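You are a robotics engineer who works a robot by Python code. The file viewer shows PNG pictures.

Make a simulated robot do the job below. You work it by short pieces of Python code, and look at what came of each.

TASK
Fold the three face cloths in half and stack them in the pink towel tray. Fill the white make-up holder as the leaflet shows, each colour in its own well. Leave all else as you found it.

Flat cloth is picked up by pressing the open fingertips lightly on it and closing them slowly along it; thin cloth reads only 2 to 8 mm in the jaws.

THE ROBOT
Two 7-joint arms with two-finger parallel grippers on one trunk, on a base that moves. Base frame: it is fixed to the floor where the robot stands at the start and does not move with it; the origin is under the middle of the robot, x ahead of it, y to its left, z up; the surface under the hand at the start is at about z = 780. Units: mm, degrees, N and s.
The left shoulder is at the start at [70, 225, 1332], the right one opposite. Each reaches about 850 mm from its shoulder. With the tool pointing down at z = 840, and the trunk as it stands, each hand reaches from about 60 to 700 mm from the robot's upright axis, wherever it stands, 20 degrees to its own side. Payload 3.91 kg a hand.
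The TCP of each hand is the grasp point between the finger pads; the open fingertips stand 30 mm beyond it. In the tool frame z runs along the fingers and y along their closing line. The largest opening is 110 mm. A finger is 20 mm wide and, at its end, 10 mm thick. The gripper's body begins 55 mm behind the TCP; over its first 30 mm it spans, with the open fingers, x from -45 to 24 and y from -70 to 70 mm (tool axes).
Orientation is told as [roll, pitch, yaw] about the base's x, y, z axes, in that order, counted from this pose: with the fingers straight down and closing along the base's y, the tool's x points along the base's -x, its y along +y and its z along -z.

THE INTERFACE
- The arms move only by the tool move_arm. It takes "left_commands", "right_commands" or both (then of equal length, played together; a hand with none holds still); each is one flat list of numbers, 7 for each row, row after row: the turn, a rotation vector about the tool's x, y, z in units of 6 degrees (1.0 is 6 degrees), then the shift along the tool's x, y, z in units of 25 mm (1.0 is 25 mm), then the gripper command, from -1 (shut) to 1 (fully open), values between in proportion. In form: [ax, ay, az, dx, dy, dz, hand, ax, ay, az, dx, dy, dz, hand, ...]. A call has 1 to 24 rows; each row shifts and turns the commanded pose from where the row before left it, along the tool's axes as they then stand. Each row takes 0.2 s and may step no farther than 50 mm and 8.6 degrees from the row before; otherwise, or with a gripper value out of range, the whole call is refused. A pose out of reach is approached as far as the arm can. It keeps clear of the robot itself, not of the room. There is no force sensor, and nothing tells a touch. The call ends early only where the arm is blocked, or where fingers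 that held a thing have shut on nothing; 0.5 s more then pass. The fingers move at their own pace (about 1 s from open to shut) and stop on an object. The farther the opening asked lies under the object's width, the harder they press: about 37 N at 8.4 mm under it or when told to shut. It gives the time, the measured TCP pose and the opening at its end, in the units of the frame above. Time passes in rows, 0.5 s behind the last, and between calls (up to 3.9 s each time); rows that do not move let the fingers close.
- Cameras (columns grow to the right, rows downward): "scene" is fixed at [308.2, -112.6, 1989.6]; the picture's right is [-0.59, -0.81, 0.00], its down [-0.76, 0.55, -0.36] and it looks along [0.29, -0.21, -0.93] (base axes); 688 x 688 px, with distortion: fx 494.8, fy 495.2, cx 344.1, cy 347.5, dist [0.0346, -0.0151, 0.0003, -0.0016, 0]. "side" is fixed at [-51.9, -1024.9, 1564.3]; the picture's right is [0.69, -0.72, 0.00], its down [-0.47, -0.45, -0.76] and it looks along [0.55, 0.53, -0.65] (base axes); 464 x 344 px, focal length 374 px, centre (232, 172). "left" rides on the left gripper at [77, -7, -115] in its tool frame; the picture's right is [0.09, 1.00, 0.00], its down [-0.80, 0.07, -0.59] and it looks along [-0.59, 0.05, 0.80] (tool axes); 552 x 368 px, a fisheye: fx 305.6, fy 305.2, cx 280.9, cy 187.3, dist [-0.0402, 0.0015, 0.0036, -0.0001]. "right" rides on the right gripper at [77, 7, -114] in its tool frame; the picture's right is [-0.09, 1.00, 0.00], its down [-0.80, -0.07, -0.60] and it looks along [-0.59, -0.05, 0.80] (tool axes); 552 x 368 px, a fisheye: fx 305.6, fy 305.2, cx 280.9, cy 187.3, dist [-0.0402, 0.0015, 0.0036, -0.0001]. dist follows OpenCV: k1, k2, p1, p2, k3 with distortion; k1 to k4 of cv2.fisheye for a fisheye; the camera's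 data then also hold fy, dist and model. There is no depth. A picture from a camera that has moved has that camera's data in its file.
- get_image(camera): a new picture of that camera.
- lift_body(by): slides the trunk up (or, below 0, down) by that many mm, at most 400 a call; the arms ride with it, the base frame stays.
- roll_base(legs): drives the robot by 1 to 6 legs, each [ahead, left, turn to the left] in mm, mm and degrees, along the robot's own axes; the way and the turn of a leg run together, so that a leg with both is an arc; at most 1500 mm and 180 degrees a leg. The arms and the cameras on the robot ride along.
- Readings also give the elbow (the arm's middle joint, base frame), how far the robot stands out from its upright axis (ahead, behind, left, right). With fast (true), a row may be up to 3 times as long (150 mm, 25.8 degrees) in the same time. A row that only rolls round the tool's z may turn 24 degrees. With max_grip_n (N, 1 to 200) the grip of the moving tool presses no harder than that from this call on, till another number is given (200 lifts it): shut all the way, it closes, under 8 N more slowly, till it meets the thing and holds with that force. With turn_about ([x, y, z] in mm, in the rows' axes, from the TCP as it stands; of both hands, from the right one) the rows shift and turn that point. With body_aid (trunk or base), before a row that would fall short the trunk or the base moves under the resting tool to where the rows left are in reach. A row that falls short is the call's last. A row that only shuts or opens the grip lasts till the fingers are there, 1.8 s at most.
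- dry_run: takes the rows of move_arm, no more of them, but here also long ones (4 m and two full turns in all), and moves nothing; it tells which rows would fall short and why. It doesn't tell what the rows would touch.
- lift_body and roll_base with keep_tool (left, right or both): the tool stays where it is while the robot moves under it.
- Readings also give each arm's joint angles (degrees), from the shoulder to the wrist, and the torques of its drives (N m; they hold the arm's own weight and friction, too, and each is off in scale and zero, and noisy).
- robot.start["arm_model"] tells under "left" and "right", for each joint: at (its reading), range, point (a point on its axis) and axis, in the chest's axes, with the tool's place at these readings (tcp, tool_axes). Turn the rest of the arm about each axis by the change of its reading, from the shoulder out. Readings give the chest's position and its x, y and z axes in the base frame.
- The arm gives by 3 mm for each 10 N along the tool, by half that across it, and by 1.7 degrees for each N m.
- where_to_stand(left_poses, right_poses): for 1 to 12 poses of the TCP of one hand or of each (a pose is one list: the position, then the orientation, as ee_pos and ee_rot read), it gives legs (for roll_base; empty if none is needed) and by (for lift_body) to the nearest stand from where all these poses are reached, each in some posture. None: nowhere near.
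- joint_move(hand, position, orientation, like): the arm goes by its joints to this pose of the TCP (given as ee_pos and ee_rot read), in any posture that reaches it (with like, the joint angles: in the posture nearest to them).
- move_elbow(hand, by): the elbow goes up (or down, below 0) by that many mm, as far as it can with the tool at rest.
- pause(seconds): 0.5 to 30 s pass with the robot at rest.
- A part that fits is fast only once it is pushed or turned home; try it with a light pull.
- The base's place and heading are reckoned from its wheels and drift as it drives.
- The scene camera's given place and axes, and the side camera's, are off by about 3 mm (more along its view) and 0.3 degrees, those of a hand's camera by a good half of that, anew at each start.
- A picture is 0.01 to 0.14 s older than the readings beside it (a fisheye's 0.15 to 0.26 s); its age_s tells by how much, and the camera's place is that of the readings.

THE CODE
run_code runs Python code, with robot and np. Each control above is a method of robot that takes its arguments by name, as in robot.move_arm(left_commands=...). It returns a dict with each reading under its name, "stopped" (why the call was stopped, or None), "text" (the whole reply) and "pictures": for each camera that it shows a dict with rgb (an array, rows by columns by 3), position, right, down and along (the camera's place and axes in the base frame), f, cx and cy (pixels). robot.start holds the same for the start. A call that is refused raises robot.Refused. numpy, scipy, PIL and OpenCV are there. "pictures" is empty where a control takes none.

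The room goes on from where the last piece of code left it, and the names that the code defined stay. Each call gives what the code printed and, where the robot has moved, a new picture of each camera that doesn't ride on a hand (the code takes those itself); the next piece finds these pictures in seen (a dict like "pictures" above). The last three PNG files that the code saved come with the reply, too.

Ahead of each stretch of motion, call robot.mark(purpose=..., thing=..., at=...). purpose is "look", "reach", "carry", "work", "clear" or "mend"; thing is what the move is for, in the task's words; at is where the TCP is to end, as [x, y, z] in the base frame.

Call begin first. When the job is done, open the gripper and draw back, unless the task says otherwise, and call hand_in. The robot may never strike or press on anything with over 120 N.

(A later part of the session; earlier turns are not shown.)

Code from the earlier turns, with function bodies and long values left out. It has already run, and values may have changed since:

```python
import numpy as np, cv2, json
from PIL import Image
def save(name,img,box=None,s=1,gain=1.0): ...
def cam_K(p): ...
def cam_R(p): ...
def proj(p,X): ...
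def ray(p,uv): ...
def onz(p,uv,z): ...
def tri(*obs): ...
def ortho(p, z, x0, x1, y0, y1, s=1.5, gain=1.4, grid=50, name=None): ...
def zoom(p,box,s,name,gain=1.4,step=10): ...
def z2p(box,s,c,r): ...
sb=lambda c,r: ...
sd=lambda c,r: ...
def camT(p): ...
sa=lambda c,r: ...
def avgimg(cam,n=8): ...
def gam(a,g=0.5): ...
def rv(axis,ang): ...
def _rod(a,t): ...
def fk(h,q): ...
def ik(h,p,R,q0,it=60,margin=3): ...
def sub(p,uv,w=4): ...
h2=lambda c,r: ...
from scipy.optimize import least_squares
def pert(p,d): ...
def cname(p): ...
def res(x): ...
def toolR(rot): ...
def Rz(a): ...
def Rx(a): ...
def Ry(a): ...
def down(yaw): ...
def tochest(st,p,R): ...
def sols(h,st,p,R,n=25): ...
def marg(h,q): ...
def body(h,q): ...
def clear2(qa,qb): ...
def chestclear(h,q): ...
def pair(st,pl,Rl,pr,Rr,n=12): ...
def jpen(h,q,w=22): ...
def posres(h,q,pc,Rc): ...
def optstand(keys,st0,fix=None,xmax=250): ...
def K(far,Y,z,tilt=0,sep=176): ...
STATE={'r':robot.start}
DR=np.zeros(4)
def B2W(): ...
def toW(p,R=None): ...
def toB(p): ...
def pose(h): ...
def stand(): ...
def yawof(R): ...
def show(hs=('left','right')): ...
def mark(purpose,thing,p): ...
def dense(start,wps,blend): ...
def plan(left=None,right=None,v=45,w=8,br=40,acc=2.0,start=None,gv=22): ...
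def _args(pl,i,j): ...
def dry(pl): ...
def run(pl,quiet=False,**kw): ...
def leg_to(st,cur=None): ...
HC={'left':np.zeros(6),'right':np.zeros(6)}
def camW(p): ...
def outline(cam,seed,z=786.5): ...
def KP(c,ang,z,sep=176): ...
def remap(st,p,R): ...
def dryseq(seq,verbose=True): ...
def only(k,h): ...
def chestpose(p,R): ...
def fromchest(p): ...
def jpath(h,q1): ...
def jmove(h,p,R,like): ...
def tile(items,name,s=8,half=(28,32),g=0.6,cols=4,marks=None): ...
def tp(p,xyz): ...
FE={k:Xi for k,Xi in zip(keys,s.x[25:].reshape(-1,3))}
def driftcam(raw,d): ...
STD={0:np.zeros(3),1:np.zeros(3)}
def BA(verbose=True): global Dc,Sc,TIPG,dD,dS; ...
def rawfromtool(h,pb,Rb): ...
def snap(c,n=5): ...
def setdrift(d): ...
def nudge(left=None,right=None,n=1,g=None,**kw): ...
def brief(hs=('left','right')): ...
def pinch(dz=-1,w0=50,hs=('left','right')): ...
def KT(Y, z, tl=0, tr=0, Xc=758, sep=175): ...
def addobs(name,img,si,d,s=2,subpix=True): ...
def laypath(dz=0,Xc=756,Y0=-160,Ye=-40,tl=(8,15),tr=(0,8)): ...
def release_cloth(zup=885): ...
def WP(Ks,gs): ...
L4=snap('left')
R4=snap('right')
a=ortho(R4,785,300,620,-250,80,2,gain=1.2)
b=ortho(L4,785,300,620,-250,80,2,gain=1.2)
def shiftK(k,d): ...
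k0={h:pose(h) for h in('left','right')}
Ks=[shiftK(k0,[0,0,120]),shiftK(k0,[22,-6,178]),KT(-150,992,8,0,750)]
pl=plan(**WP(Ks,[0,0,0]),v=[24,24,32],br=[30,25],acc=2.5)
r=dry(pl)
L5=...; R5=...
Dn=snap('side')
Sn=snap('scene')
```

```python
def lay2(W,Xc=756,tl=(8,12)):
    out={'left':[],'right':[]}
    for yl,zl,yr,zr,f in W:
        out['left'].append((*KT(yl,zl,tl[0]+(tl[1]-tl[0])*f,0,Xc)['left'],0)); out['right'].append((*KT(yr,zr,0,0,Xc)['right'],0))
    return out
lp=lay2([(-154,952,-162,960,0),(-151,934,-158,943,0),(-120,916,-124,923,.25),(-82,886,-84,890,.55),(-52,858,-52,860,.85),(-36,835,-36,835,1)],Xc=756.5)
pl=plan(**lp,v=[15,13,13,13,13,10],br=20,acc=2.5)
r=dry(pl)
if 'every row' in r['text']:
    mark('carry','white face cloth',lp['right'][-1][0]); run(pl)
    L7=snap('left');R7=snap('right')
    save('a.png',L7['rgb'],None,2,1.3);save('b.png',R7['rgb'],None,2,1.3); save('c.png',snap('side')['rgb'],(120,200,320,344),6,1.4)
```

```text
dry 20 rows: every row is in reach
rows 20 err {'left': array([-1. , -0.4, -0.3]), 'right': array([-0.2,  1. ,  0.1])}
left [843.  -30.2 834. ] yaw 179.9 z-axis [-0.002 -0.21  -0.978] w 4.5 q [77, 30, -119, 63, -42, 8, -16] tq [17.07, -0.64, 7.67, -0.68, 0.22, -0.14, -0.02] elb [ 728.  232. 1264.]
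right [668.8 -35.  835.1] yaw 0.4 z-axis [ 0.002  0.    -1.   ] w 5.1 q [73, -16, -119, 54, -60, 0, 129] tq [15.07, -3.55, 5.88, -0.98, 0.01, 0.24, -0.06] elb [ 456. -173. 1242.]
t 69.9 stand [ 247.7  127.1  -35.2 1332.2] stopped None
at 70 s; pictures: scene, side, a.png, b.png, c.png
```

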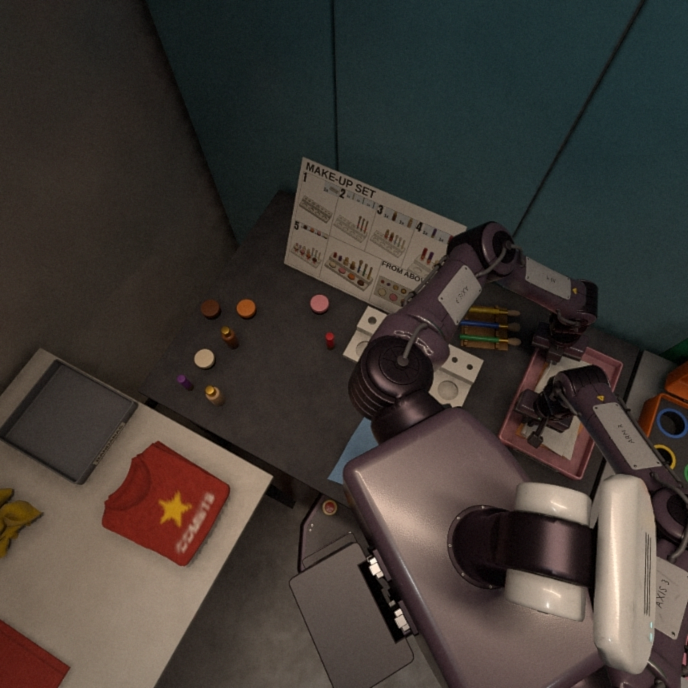

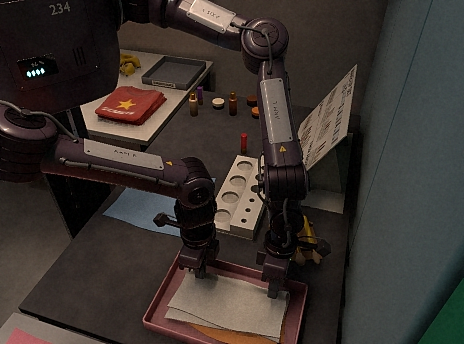

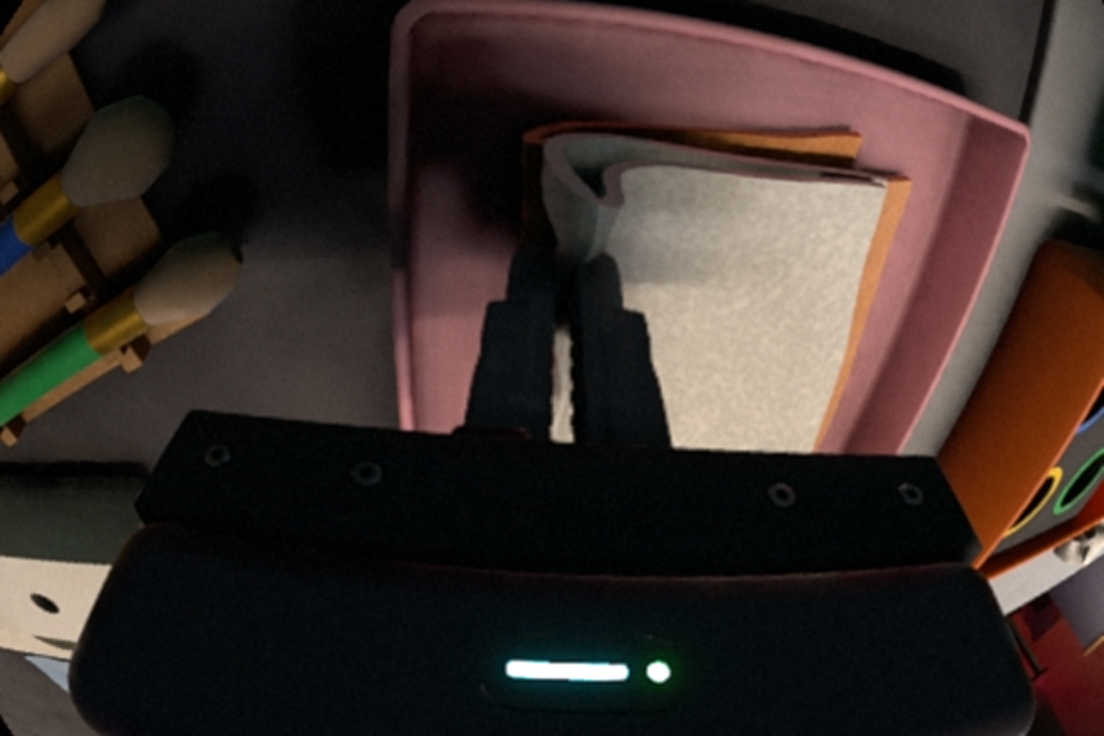

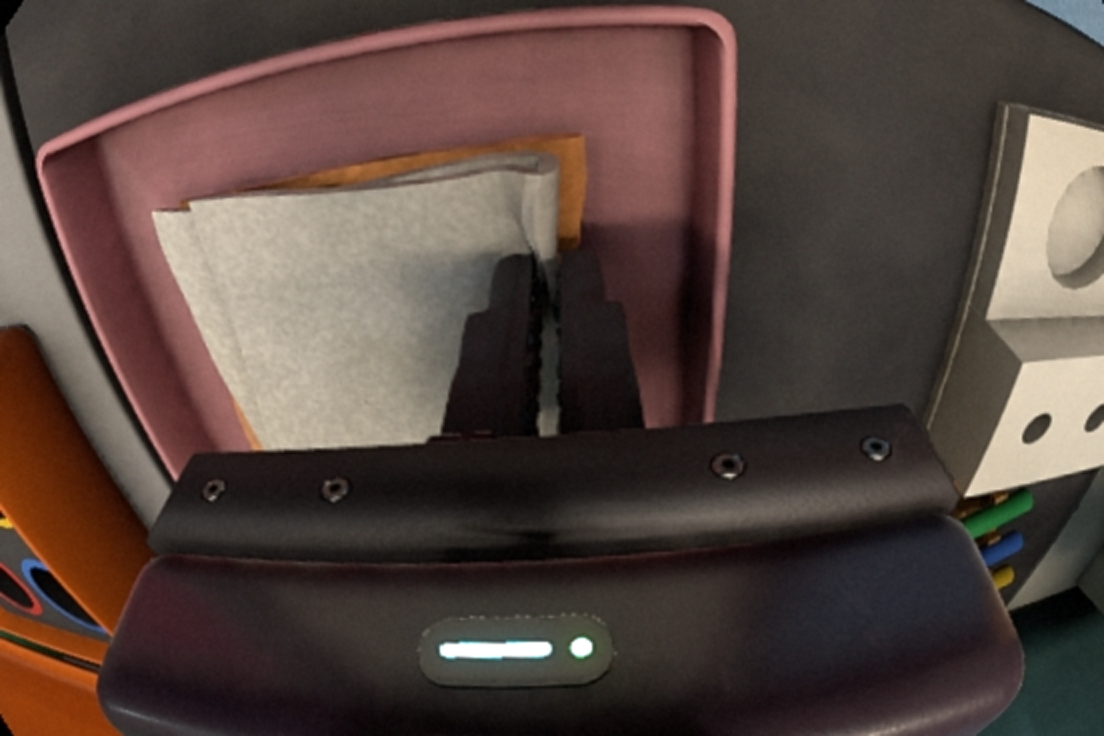

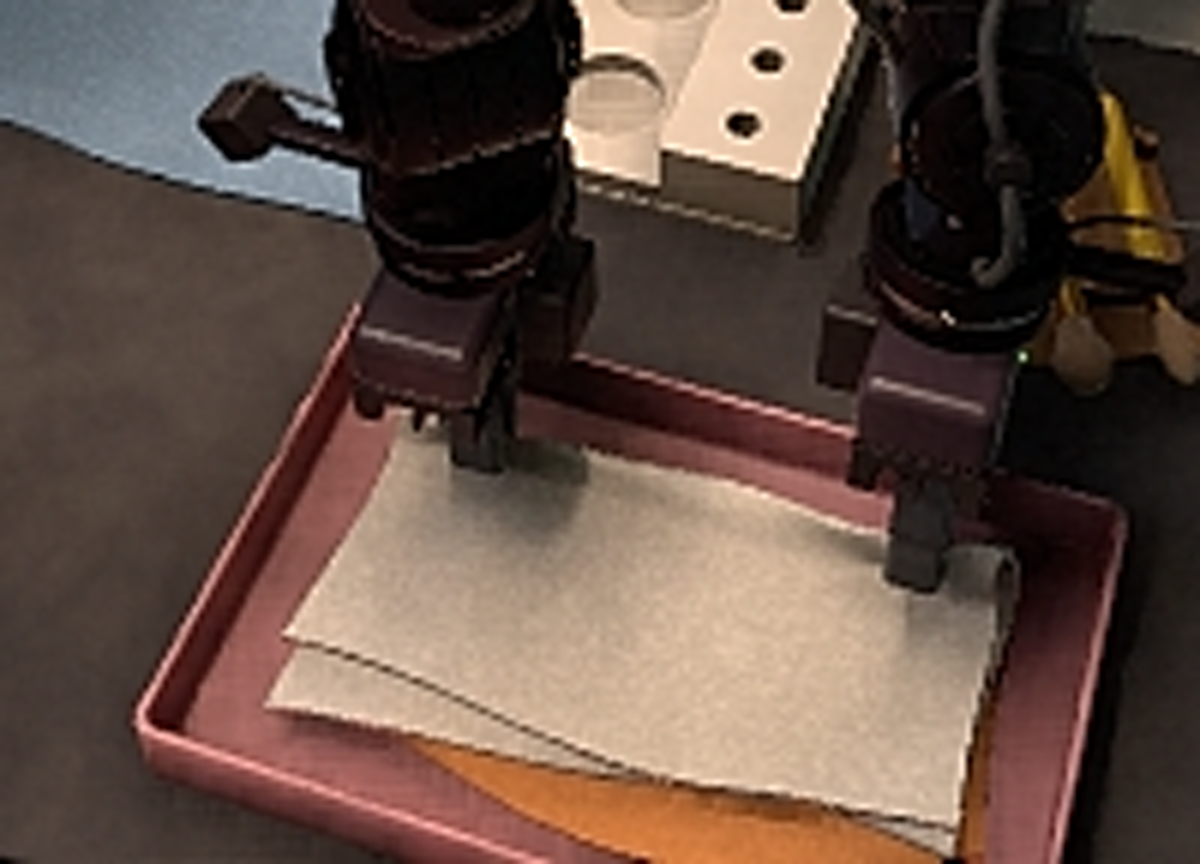

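```python
release_cloth(892)
L8=snap('left');R8=snap('right')
save('a.png',L8['rgb'],None,2,1.3);save('b.png',R8['rgb'],None,2,1.3); save('c.png',snap('side')['rgb'],(120,200,320,344),6,1.4)
```

```text
dry 9 rows: every row is in reach
rows 9 err {'left': array([0.2, 0. , 0.5]), 'right': array([-0.4, -0.1, -0.3])}
left [839.3 -24.2 892.5] yaw 179.8 z-axis [-0.006 -0.21  -0.978] w 26.4 q [85, 36, -119, 74, -47, 7, -13] tq [16.6, -1.88, 7.38, -0.88, 0.48, 0.08, 0.1] elb [ 736.  259. 1302.]
right [664.4 -35.1 891.7] yaw 0.4 z-axis [-0.002 -0.002 -1.   ] w 26.1 q [80, -11, -113, 65, -66, -1, 133] tq [15.29, -2.36, 7.23, -0.68, -0.01, 0.05, -0.06] elb [ 456. -199. 1273.]
t 77.5 stand [ 247.7  127.1  -35.2 1332.7] stopped None
at 78 s; pictures: scene, side, a.png, b.png, c.png
```

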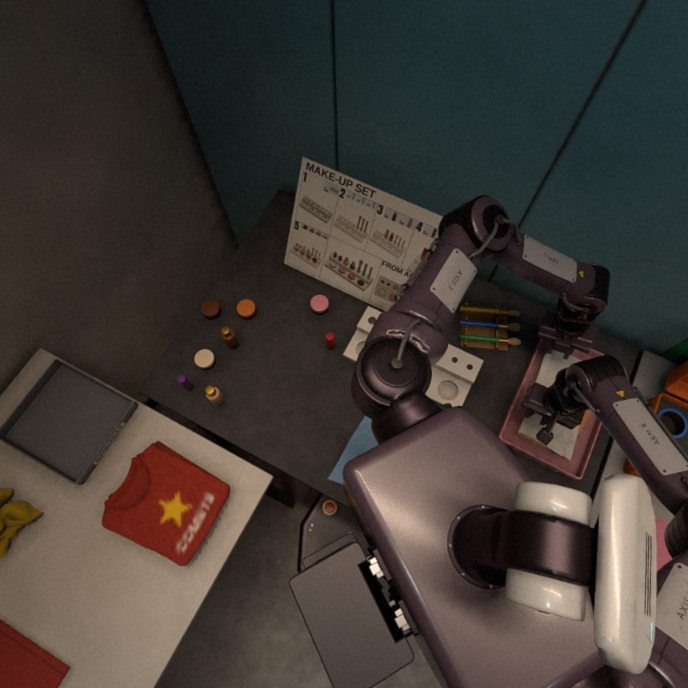

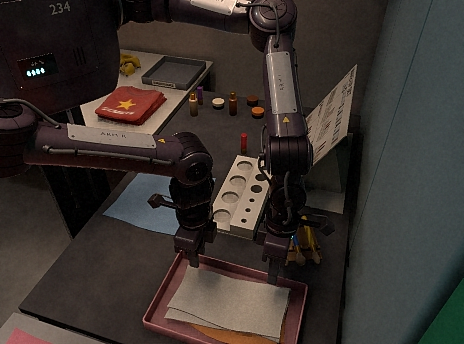

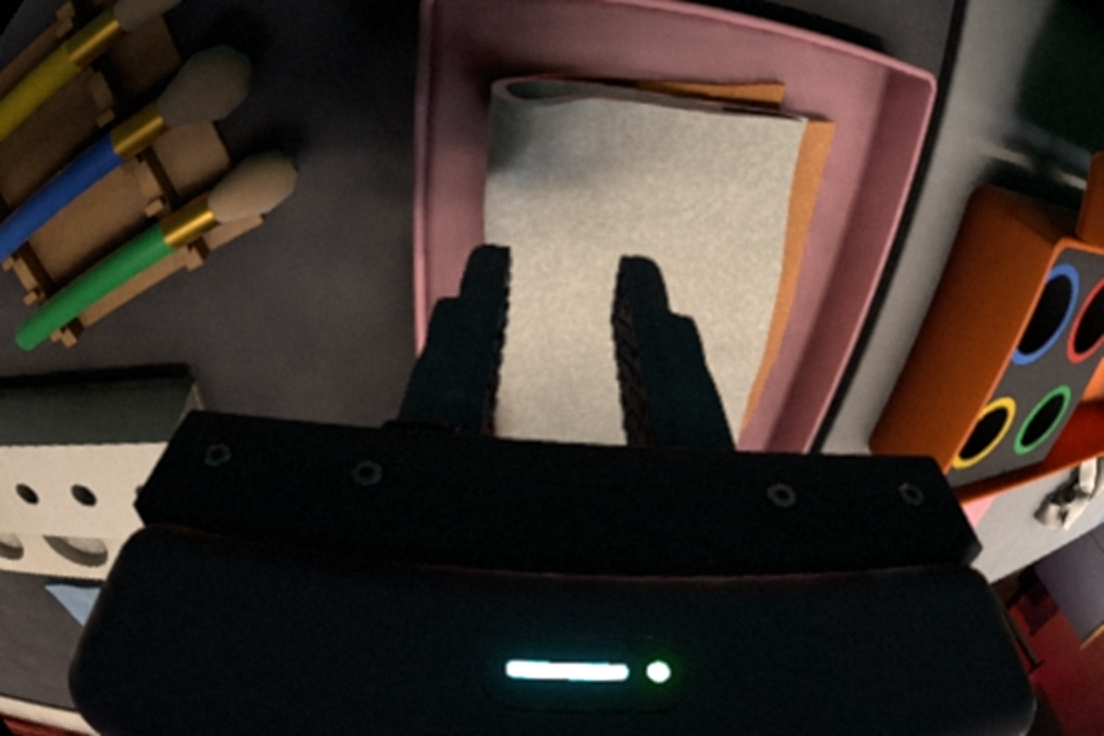

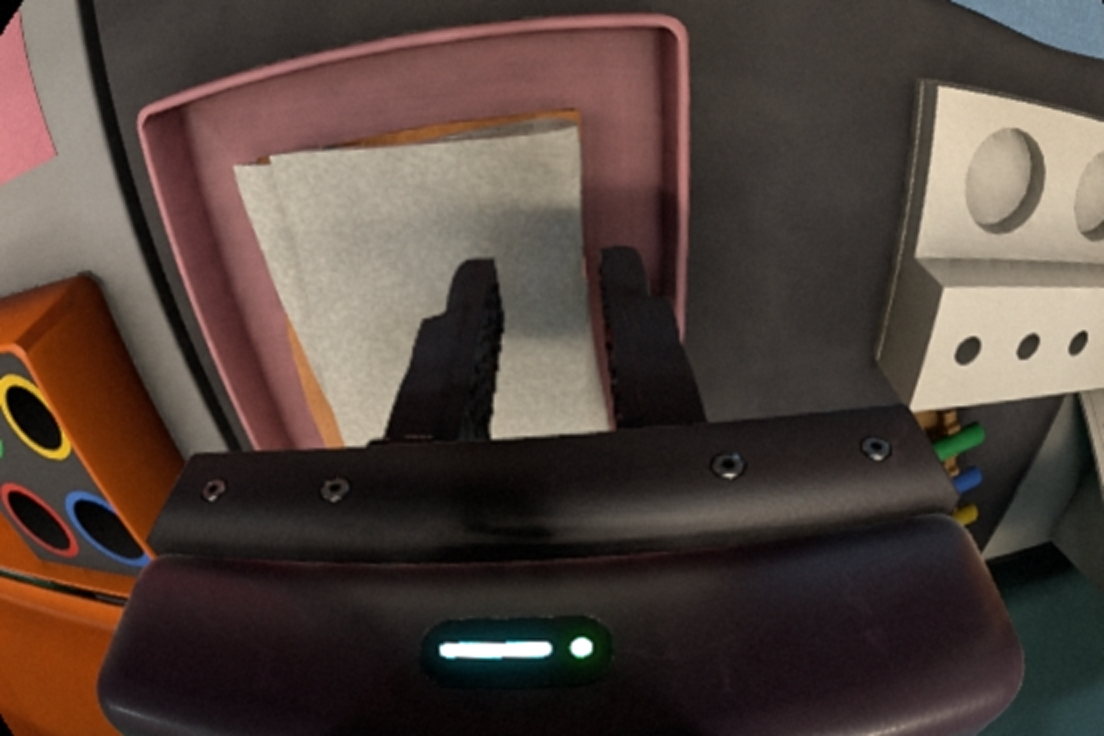

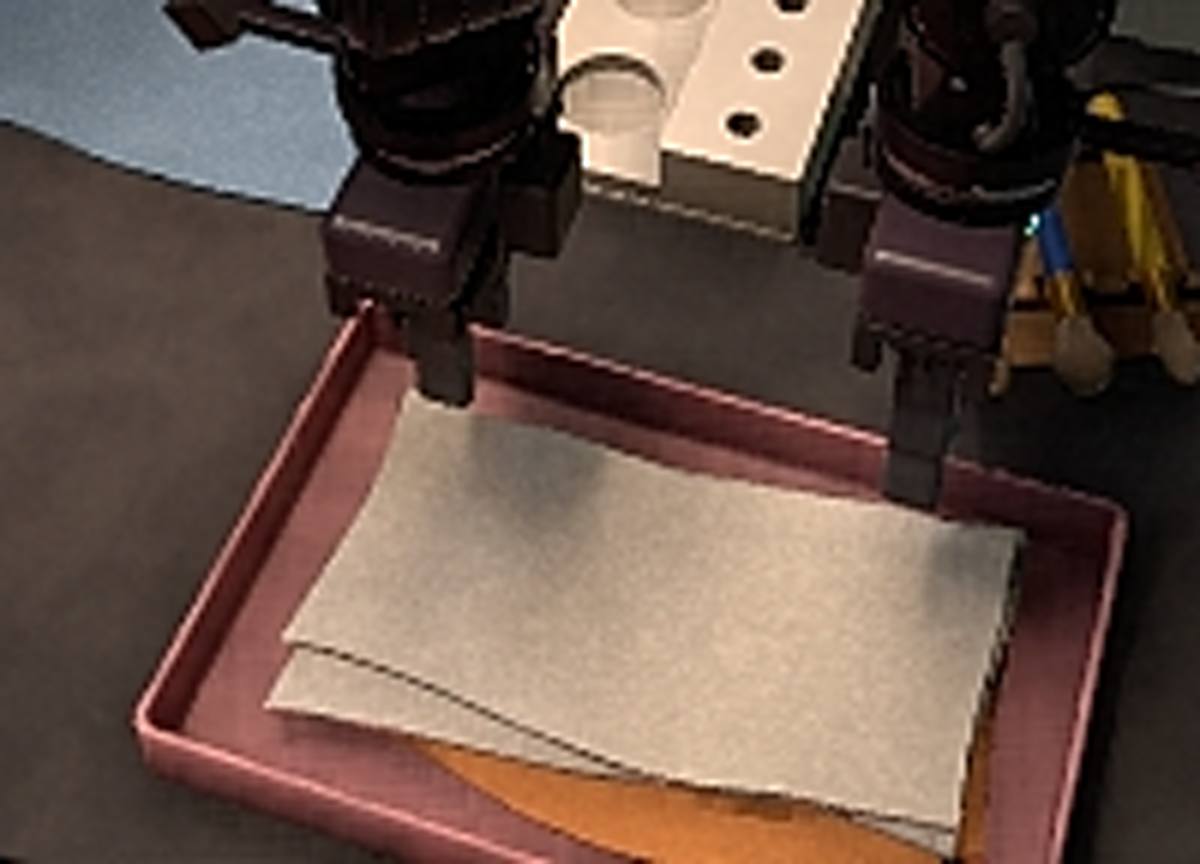

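```python
L10,R10=L8,R8
A2=(165,122,8,stand()[3])
kb=KP((461,196),88,880)
kk={h:remap(A2,*kb[h]) for h in kb}; print({h:(kk[h][0].round(),round(yawof(kk[h][1]))) for h in kk})
mid=KP((650,-25),15,895)
pl=plan(**WP([mid,kk],[40,50]),v=42,br=70)
r=dry(pl)
if 'every row' in r['text']:
    mark('reach','blue face cloth',(459,108,814)); run(pl)
    lg=leg_to(A2); print(lg); r=robot.roll_base(legs=[lg]); STATE['r']=r; show()
    L11=snap('left');R11=snap('right')
    save('b.png',L11['rgb'],None,2,1.3);save('c.png',R11['rgb'],None,2,1.3)
```

```text
{'left': (array([577.,  41., 880.]), -135), 'right': (array([452., -83., 880.]), 45)}
dry 9 rows: every row is in reach
rows 9 err {'left': array([-1.1, -0.4, -0.5]), 'right': array([-0.5,  0.1, -0.3])}
left [575.6  40.3 879.5] yaw -135.4 z-axis [ 0.  0. -1.] w 50.4 q [75, 35, -114, 115, -65, -25, 67] tq [11.75, -1.9, 6.61, 2.98, -0.01, 0.06, 0.03] elb [ 729.  258. 1256.]
right [451.4 -83.3 879.7] yaw 44.4 z-axis [ 0.004  0.001 -1.   ] w 50.1 q [87, 14, -128, 116, -55, -19, 107] tq [12.22, -0.02, 6.39, 1.29, 0.04, 0.06, -0.07] elb [ 386. -315. 1302.]
t 80.3 stand [ 247.7  127.1  -35.2 1331.1] stopped None
[-81.1, -25.0, 43.2]
left [459.8 283.7 879.6] yaw -91.6 z-axis [ 0.002 -0.    -1.   ] w 50.4 q [75, 35, -114, 115, -65, -25, 67] tq [11.72, -1.38, 6.51, 2.98, -0.01, 0.02, 0.04] elb [ 420.  547. 1256.]
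right [456.5 108.9 879.8] yaw 88.2 z-axis [ 0.002  0.003 -1.   ] w 50.1 q [87, 14, -128, 116, -55, -19, 107] tq [12.51, -0.69, 6.32, 1.33, -0.05, 0.06, -0.07] elb [ 569. -103. 1302.]
t 83.1 stand [ 168.2  120.3    8.9 1331.1] stopped None
at 83 s; pictures: scene, side, b.png, c.png
```

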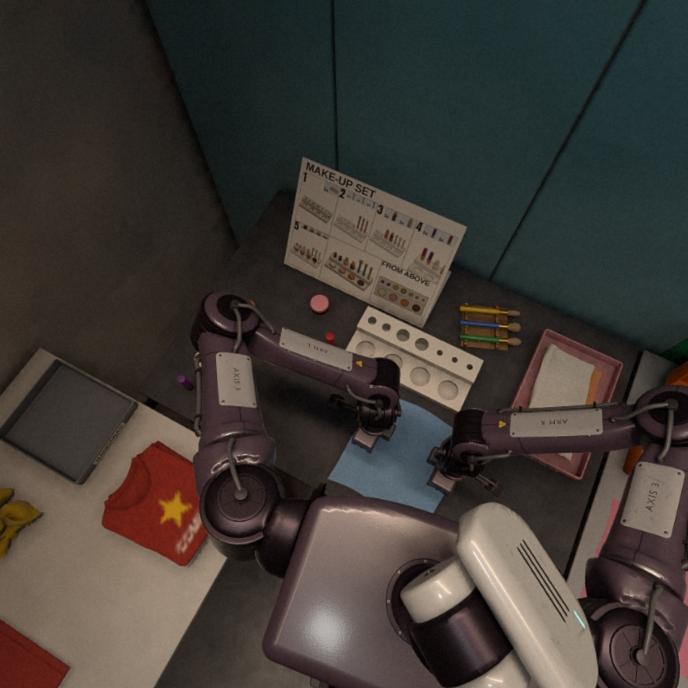

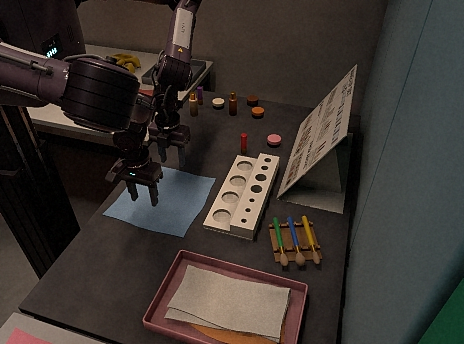

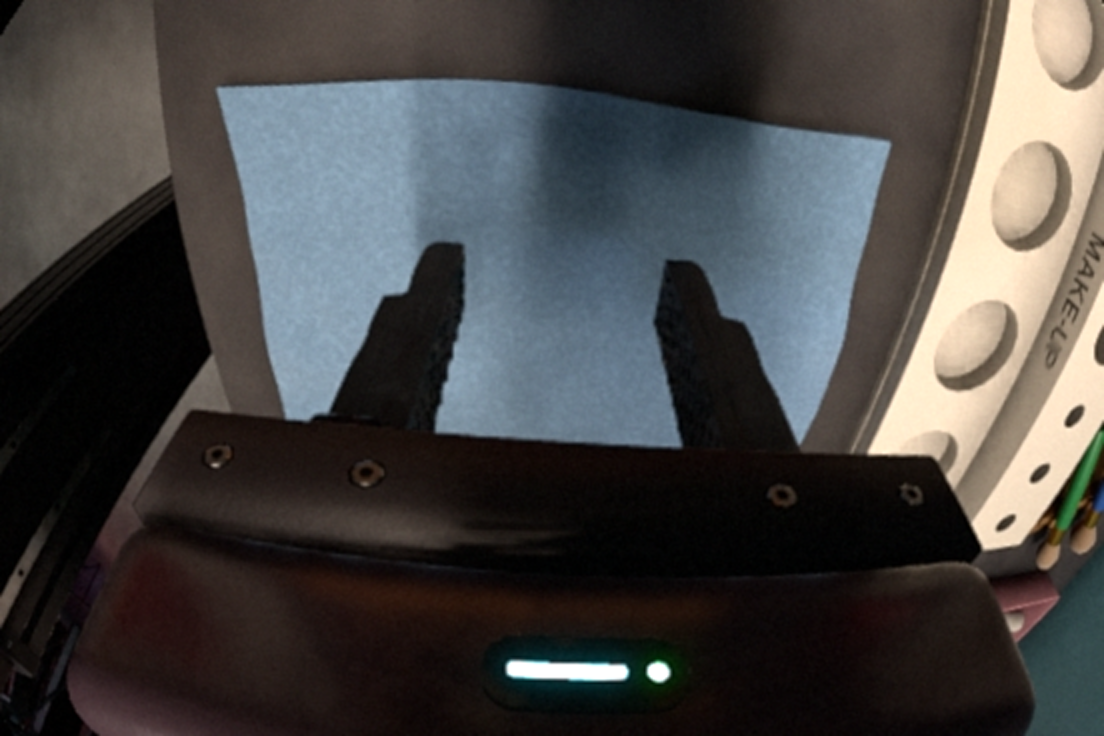

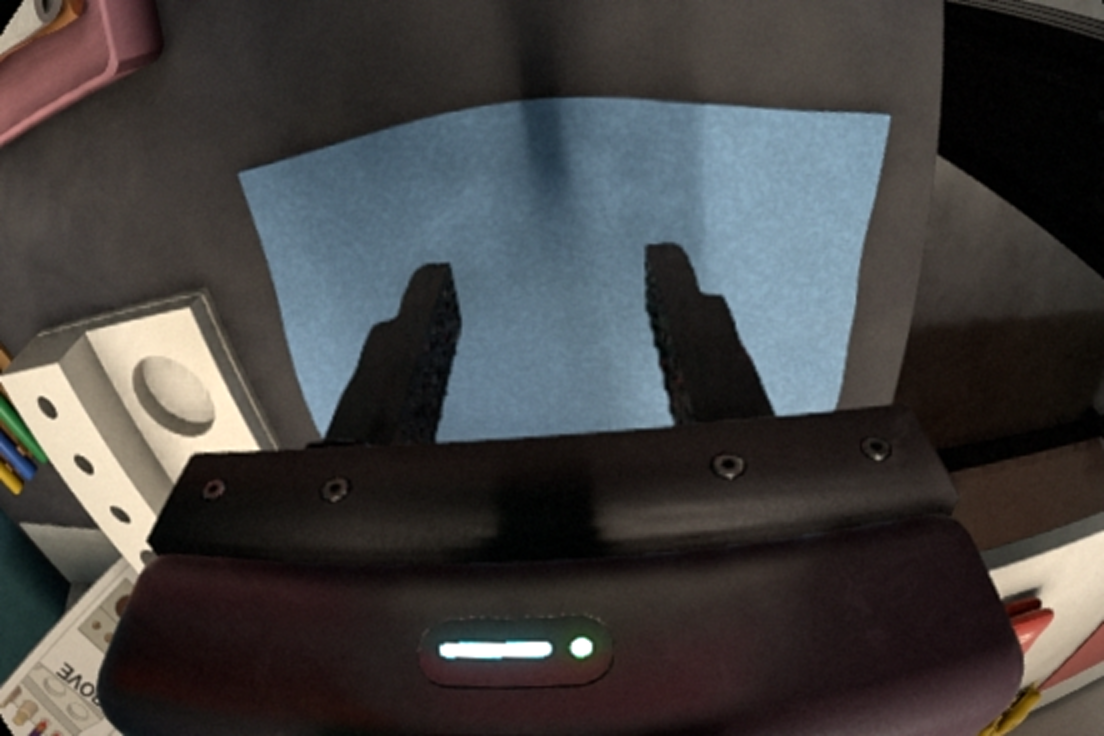

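```python
addobs('L11',L11,3,{'bl_NL':(216,87),'bl_FL':(891,142),'h7':(1005,523)})
addobs('R11',R11,3,{'bl_FR':(238,173),'bl_NR':(891,115),'hFR':(190,307),'h7':(47,407)})
BA(); setdrift(STD[3]); show()
print({k:FE[k].round(1) for k in FE if k[:2]=='bl'})
mL=(FE['bl_NL']+FE['bl_FL'])/2; mR=(FE['bl_NR']+FE['bl_FR'])/2; c=(mL+mR)/2; u=(mL-mR)/np.linalg.norm(mL-mR)
pL=c+u*88+[6.5,-2.5,0]; pR=c-u*88+[6.5,-2.5,0]; print(pL,pR)
mark('reach','blue face cloth',(pR[0],pR[1],814))
run(plan(left=[((pL[0],pL[1],830),down(-91.5),50),((pL[0],pL[1],814),down(-91.5),50)],right=[((pR[0],pR[1],830),down(88.5),50),((pR[0],pR[1],814),down(88.5),50)],v=[22,7],br=5)); brief()
mark('work','blue face cloth',(pR[0],pR[1],814))
pinch(-1.5)
L4=snap('left');R4=snap('right')
a=ortho(R4,785,310,610,50,200,3,gain=1.2); b=ortho(L4,785,310,610,200,350,3,gain=1.2)
Image.fromarray(np.hstack([b,a])).save('a.png')
```

```text
cost 33.46048796603801 S [-0.67  1.3   7.73 -0.15 -0.29  0.15] D [-0.82  2.27 -0.51 -0.08  0.09  0.01]
HC {'left': array([ 0.43, -0.18,  4.11, -0.09,  0.1 ,  0.04]), 'right': array([ 3.12,  0.12, -0.31, -0.12,  0.04,  0.43])} tip [ 9.48 29.73  0.7 ]
drift {0: array([0., 0., 0.]), 1: array([-1.65, -0.94,  0.19]), 2: array([-0.01, -3.12,  0.95]), 3: array([ 0.9 , -4.2 ,  0.65])}
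planes {'cloth': (np.float64(784.86), np.float64(0.98))}
  big D wh_FL [-0. -2.]
  big S hFR [-0.3  1.2]
  big S leafTR [ 0.  -1.8]
left [462.3 280.2 879.6] yaw -91.8 z-axis [ 0.002 -0.    -1.   ] w 50.4 q [75, 35, -114, 115, -65, -25, 67] tq [11.72, -1.38, 6.51, 2.98, -0.01, 0.02, 0.04] elb [ 424.  543. 1256.]
right [458.  105.4 879.8] yaw 88.0 z-axis [ 0.002  0.003 -1.   ] w 50.1 q [87, 14, -128, 116, -55, -19, 107] tq [12.51, -0.69, 6.32, 1.33, -0.05, 0.06, -0.07] elb [ 570. -108. 1302.]
t 83.1 stand [ 169.8  118.3    8.7 1331.1] stopped None
{'bl_NL': array([331.5, 327.8, 784.8]), 'bl_FL': array([583.8, 318.9, 785.8]), 'bl_NR': array([326.1,  79.1, 784.9]), 'bl_FR': array([577.9,  70. , 784.7])}
[463.35481271 284.42973167 785.21659063] [459.3294373  108.47610771 784.87225188]
rows 7 err {'left': array([ 0.4, -0. ,  0.8]), 'right': array([-0.1,  0.2,  0.7])}
left [463.7 284.4 814.8] yaw -91.2 z-axis [-0.002  0.    -1.   ] w 50.4 q [68, 32, -117, 105, -56, -27, 58] tq [10.8, -1.81, 5.87, 3.16, 0.08, 0.02, 0.05] elb [ 419.  532. 1224.]
right [459.3 108.7 814.7] yaw 88.6 z-axis [ 0.     0.002 -1.   ] w 50.1 q [74, 15, -127, 104, -53, -24, 96] tq [12.74, -0.64, 6.38, 2.01, 0.18, -0.08, -0.09] elb [ 557. -114. 1239.]
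t 84.8 stand [ 169.8  118.3    8.7 1331. ] stopped None
left [463.7 284.4 814.8] w 50.4 tq [10.8 -1.8  5.9  3.2  0.1  0. ] | right [459.3 108.7 814.7] w 50.1 tq [12.7 -0.6  6.4  2.   0.2 -0.1]
None
left [464.1 283.1 814.6] w 7.5 tq [10.7 -0.4  4.8  2.4 -0.3 -0.2] | right [461.4 108.7 813.8] w 6.0 tq [10.1 -1.2  4.9  2.7 -0.1  0.6]
at 93 s; pictures: scene, side, a.png
```

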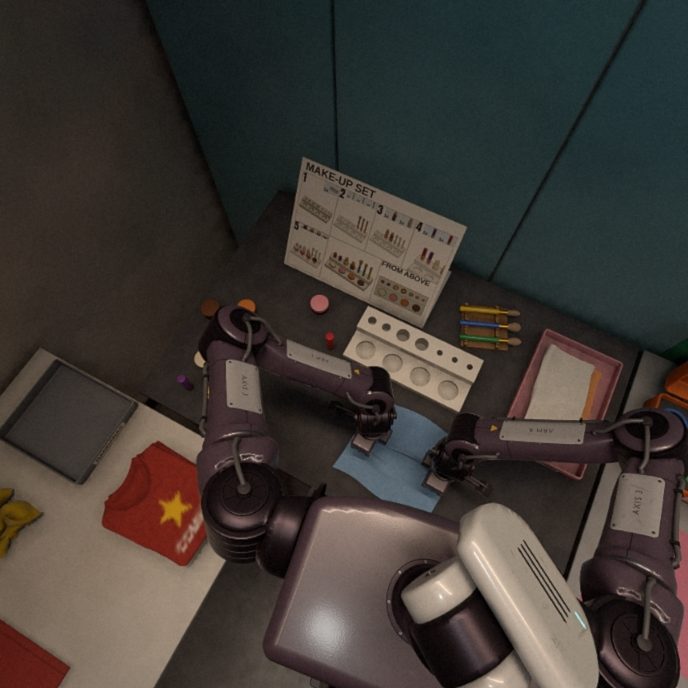

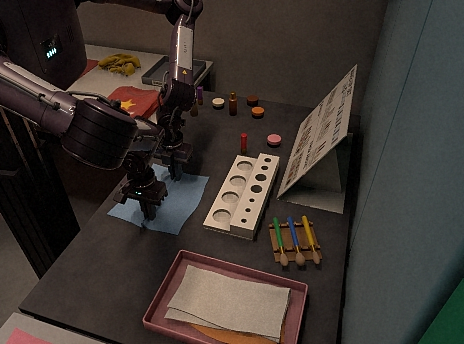

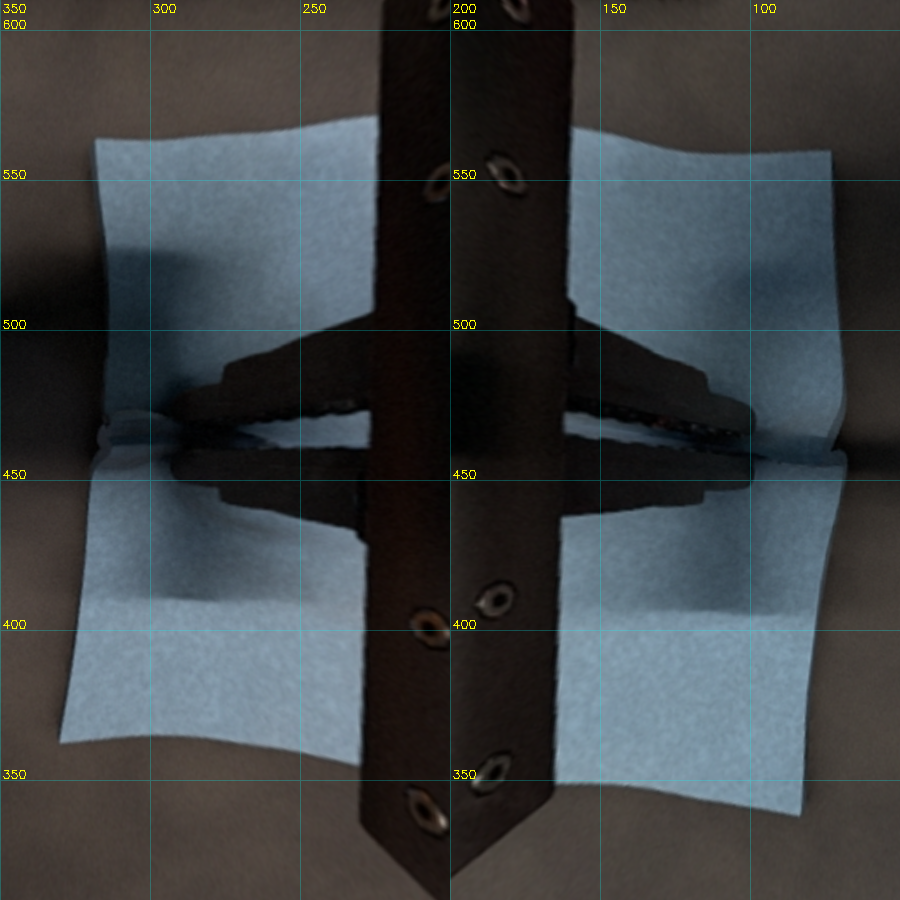

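```python
pl=plan(left=[((464,283.5,992),down(-91.5),0)],right=[((460,108.5,992),down(88.5),0)],v=22,acc=3)
r=dry(pl)
if 'every row' in r['text']:
    mark('work','blue face cloth',(460,108.5,992)); run(pl)
    L5=snap('left');R5=snap('right')
    save('a.png',L5['rgb'],(180,0,380,200),4,1.6);save('b.png',R5['rgb'],(180,0,380,200),4,1.6); save('c.png',snap('side')['rgb'],(90,70,250,230),6,1.6)
```

```text
dry 12 rows: every row is in reach
rows 12 err {'left': array([-0.4, -0. , -2.2]), 'right': array([-1.2,  0.5, -1.4])}
left [463.6 283.5 989.8] yaw -91.1 z-axis [-0.003  0.002 -1.   ] w 6.9 q [97, 36, -115, 129, -70, -8, 81] tq [12.3, -1.15, 6.84, 1.38, -0.36, 0.08, 0.12] elb [ 430.  548. 1354.]
right [458.8 109.  990.6] yaw 88.9 z-axis [-0.002 -0.003 -1.   ] w 5.4 q [97, 20, -113, 128, -70, -8, 116] tq [12.83, -0.1, 7.09, 0.64, -0.3, 0.17, -0.01] elb [ 568. -132. 1359.]
t 95.6 stand [ 169.8  118.3    8.7 1331. ] stopped None
at 98 s; pictures: scene, side, a.png, b.png, c.png
```

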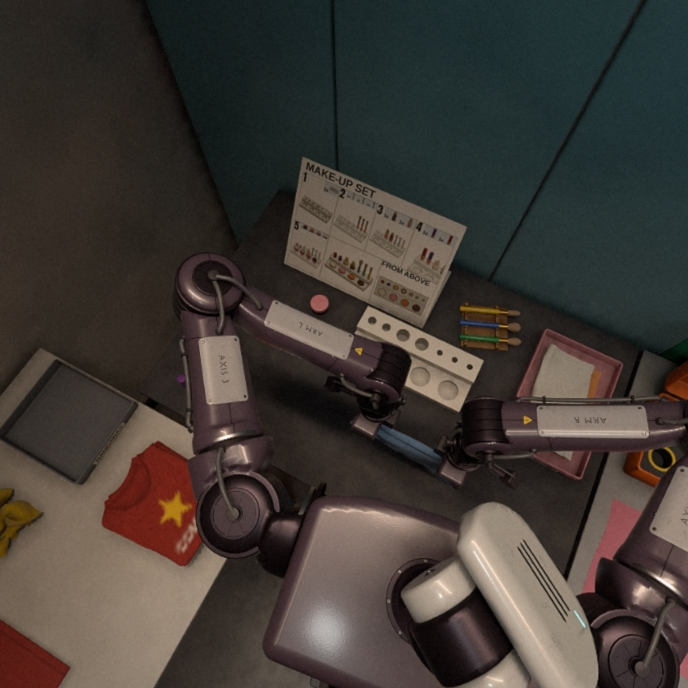

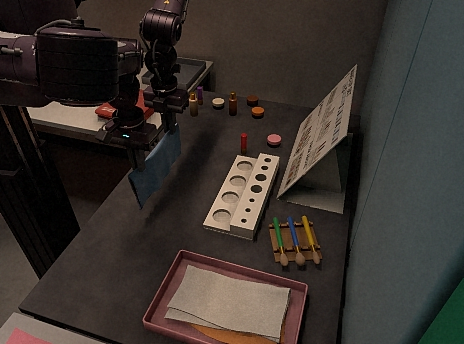

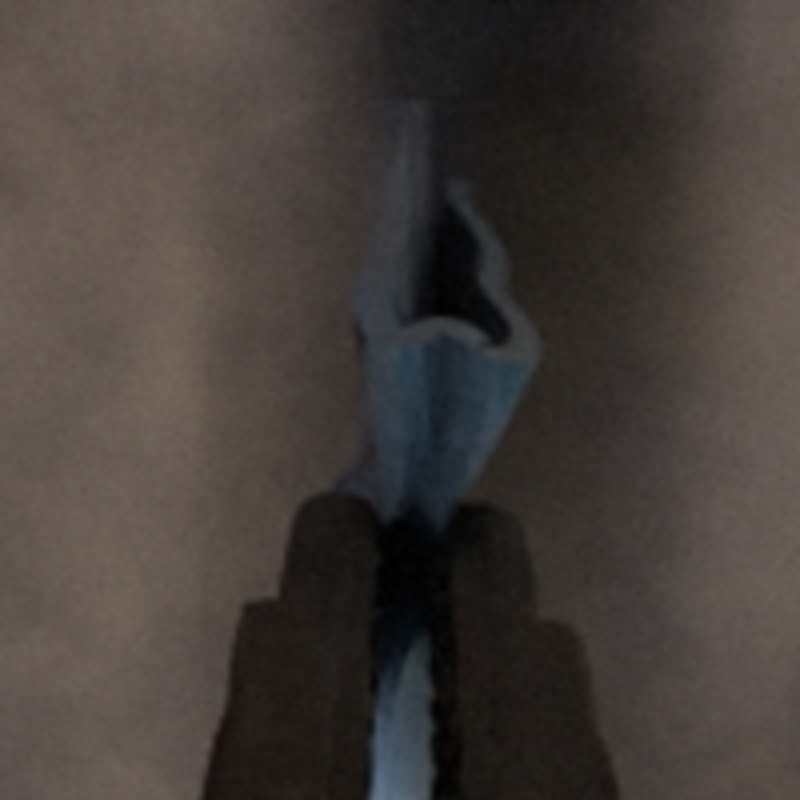

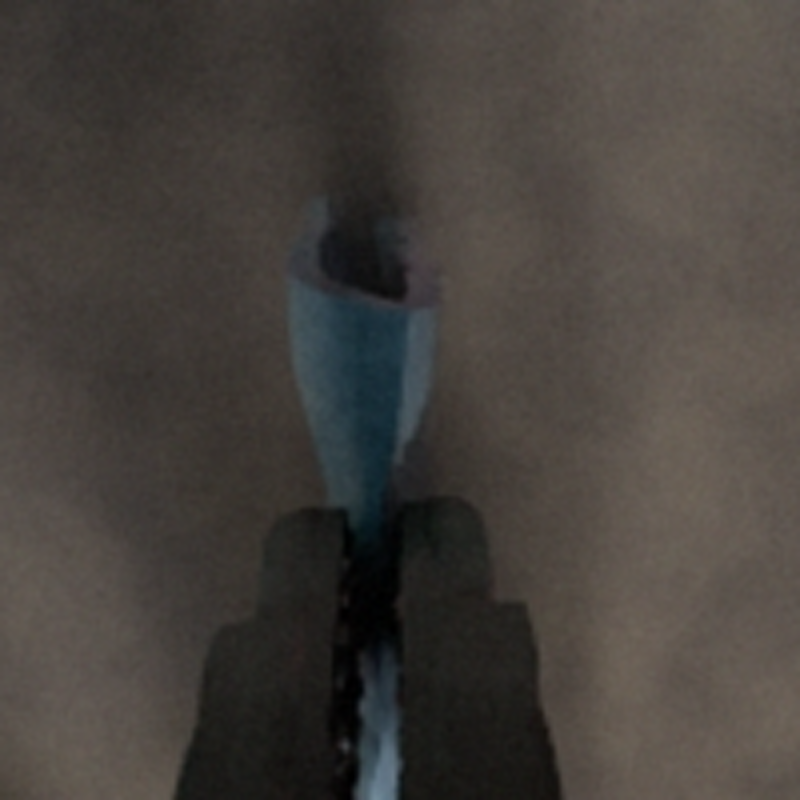

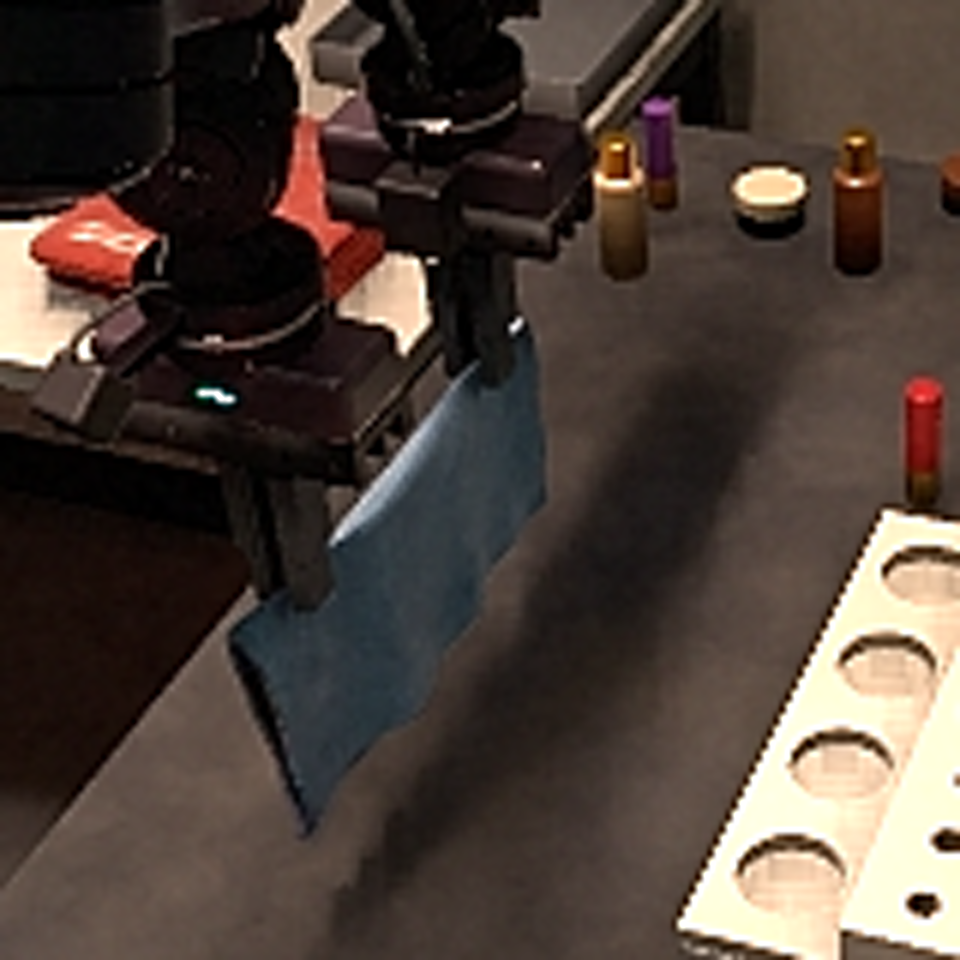

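```python
mark('carry','blue face cloth',(668,-38,842))
lg=leg_to((250,128,-34.6)); print(lg); r=robot.roll_base(legs=[lg]); STATE['r']=r; show()
L12=snap('left');R12=snap('right')
def regist(imgs_feats):
    # quick drift estimate from known features
    def f(d):
        r=[]
        for img,fs in imgs_feats:
            c=pert(driftcam(img['raw'],d),HC[img['hand']])
            for k,uv in fs.items(): r.append(proj(c,FE[k])[0]-np.array(uv))
        return np.concatenate(r)
    s_=least_squares(f,[DR[0],DR[1],DR[3]],loss='soft_l1'); print('drift',s_.x.round(2),'res',s_.fun.round(1)); return s_.x
def overlay(img,name,ks=None,s=2,gain=1.3):
    a=np.ascontiguousarray(cv2.resize(np.clip(img['rgb']*gain,0,255).astype(np.uint8),None,fx=s,fy=s,interpolation=cv2.INTER_CUBIC))
    for k in (ks or [k for k in FE if k[:3] not in('or_','bl_','wh_')]):
        if (FE[k]-img['position'])@img['along']>0:
            u,v=proj(img,FE[k])[0]; c=(int((u+.5)*s),int((v+.5)*s)); cv2.circle(a,c,2,(0,255,0),-1); cv2.putText(a,k,(c[0]+4,c[1]-4),0,0.4,(0,255,255),1)
    Image.fromarray(a).save(name)
overlay(L12,'a.png');overlay(R12,'b.png')
```

```text
[77.8, 28.1, -43.3]
left [577.2  42.4 990.3] yaw -135.1 z-axis [-0.001  0.004 -1.   ] w 6.9 q [97, 36, -115, 130, -70, -8, 81] tq [11.5, -1.36, 6.51, 0.6, -0.19, 0.02, 0.01] elb [ 737.  256. 1354.]
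right [452.4 -80.1 991.1] yaw 44.9 z-axis [-0.004 -0.001 -1.   ] w 5.4 q [97, 20, -113, 128, -70, -8, 116] tq [12.36, -0.42, 6.58, -0.12, -0.25, 0.2, -0.04] elb [ 363. -331. 1359.]
t 100.6 stand [ 249.9  125.6  -35.3 1331.1] stopped None
at 101 s; pictures: scene, side, a.png, b.png
```

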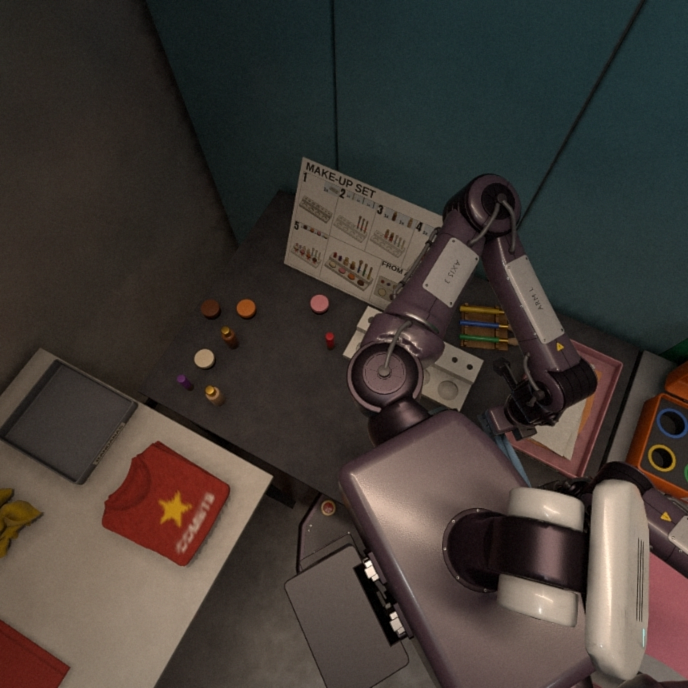

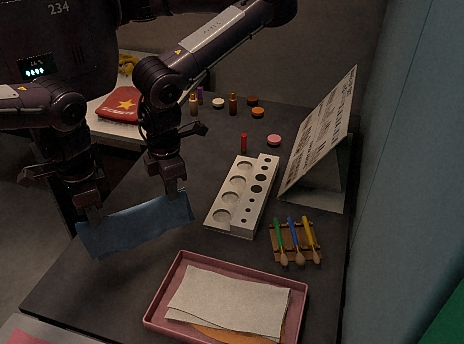

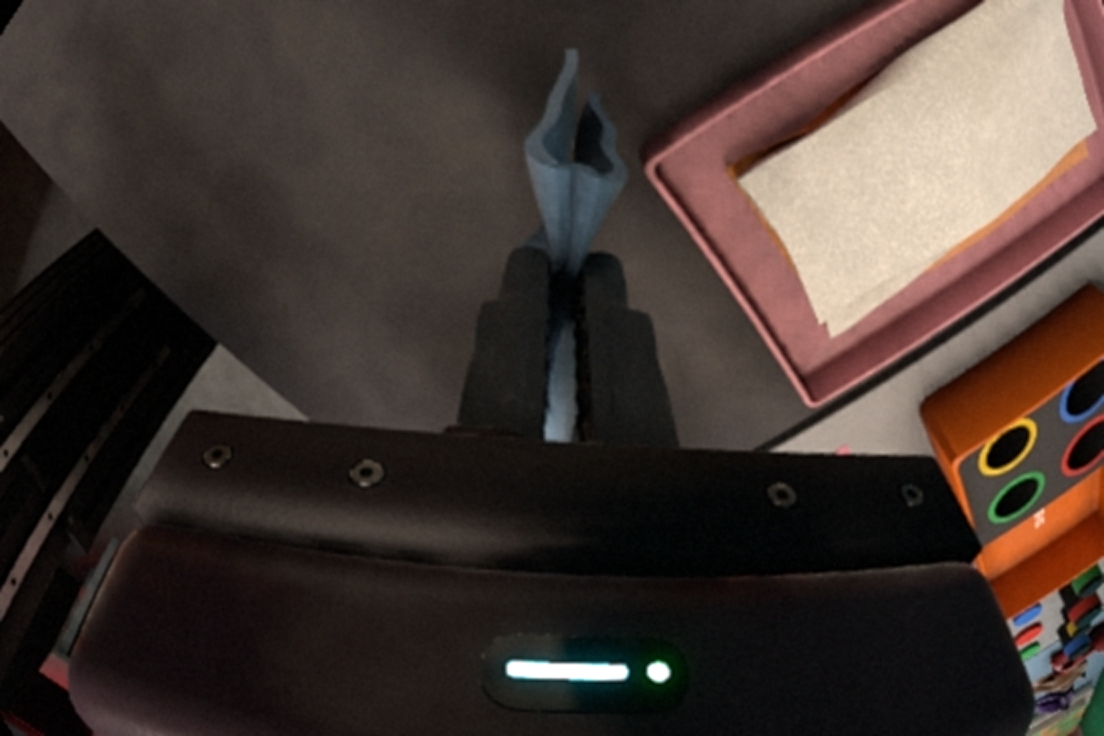

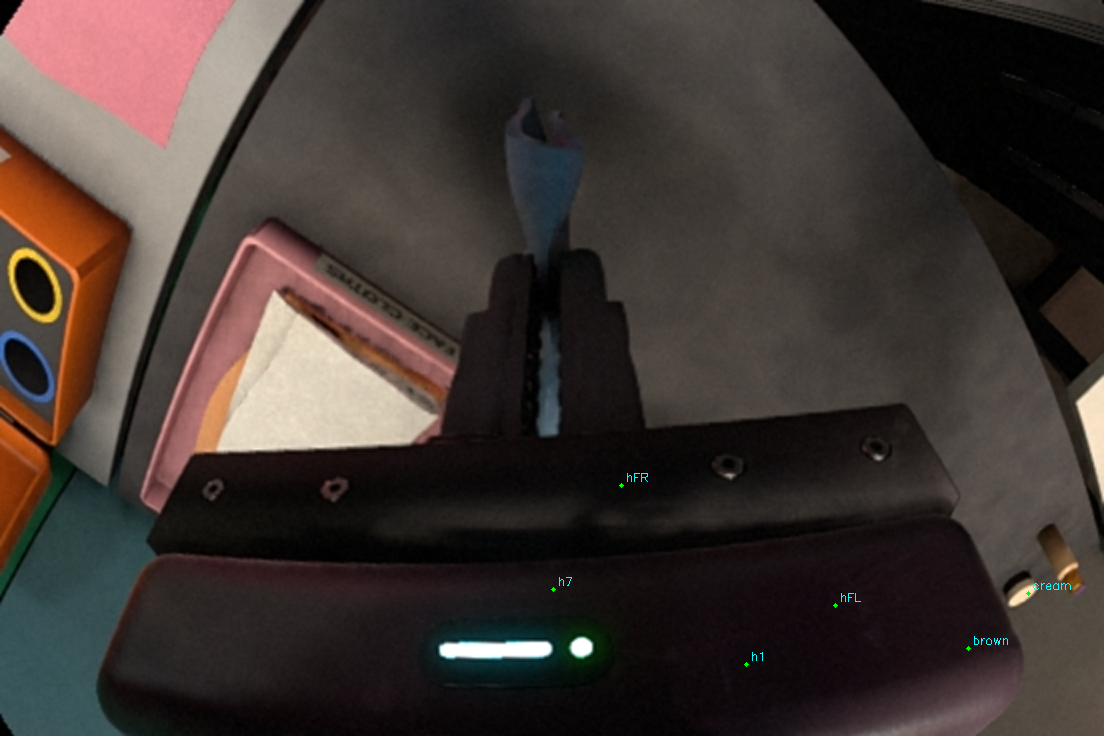

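```python
km=KP((640,-95),22,992,175)
pl=plan(**WP([km,KT(-150,990,8,0,754)],[0,0]),v=32,w=5,br=80,acc=2.5)
r=dry(pl)
if 'every row' in r['text']:
    mark('carry','blue face cloth',(668,-38,842)); run(pl)
    L13=snap('left');R13=snap('right')
    overlay(L13,'a.png');overlay(R13,'b.png')
    a=ortho(R13,813,560,940,-230,50,2,gain=1.2); b=ortho(L13,813,560,940,-230,50,2,gain=1.2)
    Image.fromarray(np.hstack([a,b])).save('c.png')
```

```text
dry 13 rows: every row is in reach
rows 13 err {'left': array([ 0.2, -1.1,  0.2]), 'right': array([ 0.2, -0.6,  0.1])}
left [ 841.7 -146.9  989.9] yaw 180.0 z-axis [ 0.002 -0.143 -0.99 ] w 6.9 q [96, 12, -124, 56, -56, 24, -4] tq [20.11, -1.43, 5.91, -3.78, 0.27, -0.27, 0.07] elb [ 706.  139. 1353.]
right [ 666.7 -150.6  990.1] yaw 0.1 z-axis [-0.002 -0.    -1.   ] w 5.4 q [93, 5, -109, 76, -72, 7, 126] tq [18.03, 0.26, 8.01, -1.13, -0.33, 0.13, -0.01] elb [ 418. -275. 1340.]
t 104.4 stand [ 249.8  125.7  -35.3 1331.4] stopped None
at 105 s; pictures: scene, side, a.png, b.png, c.png
```

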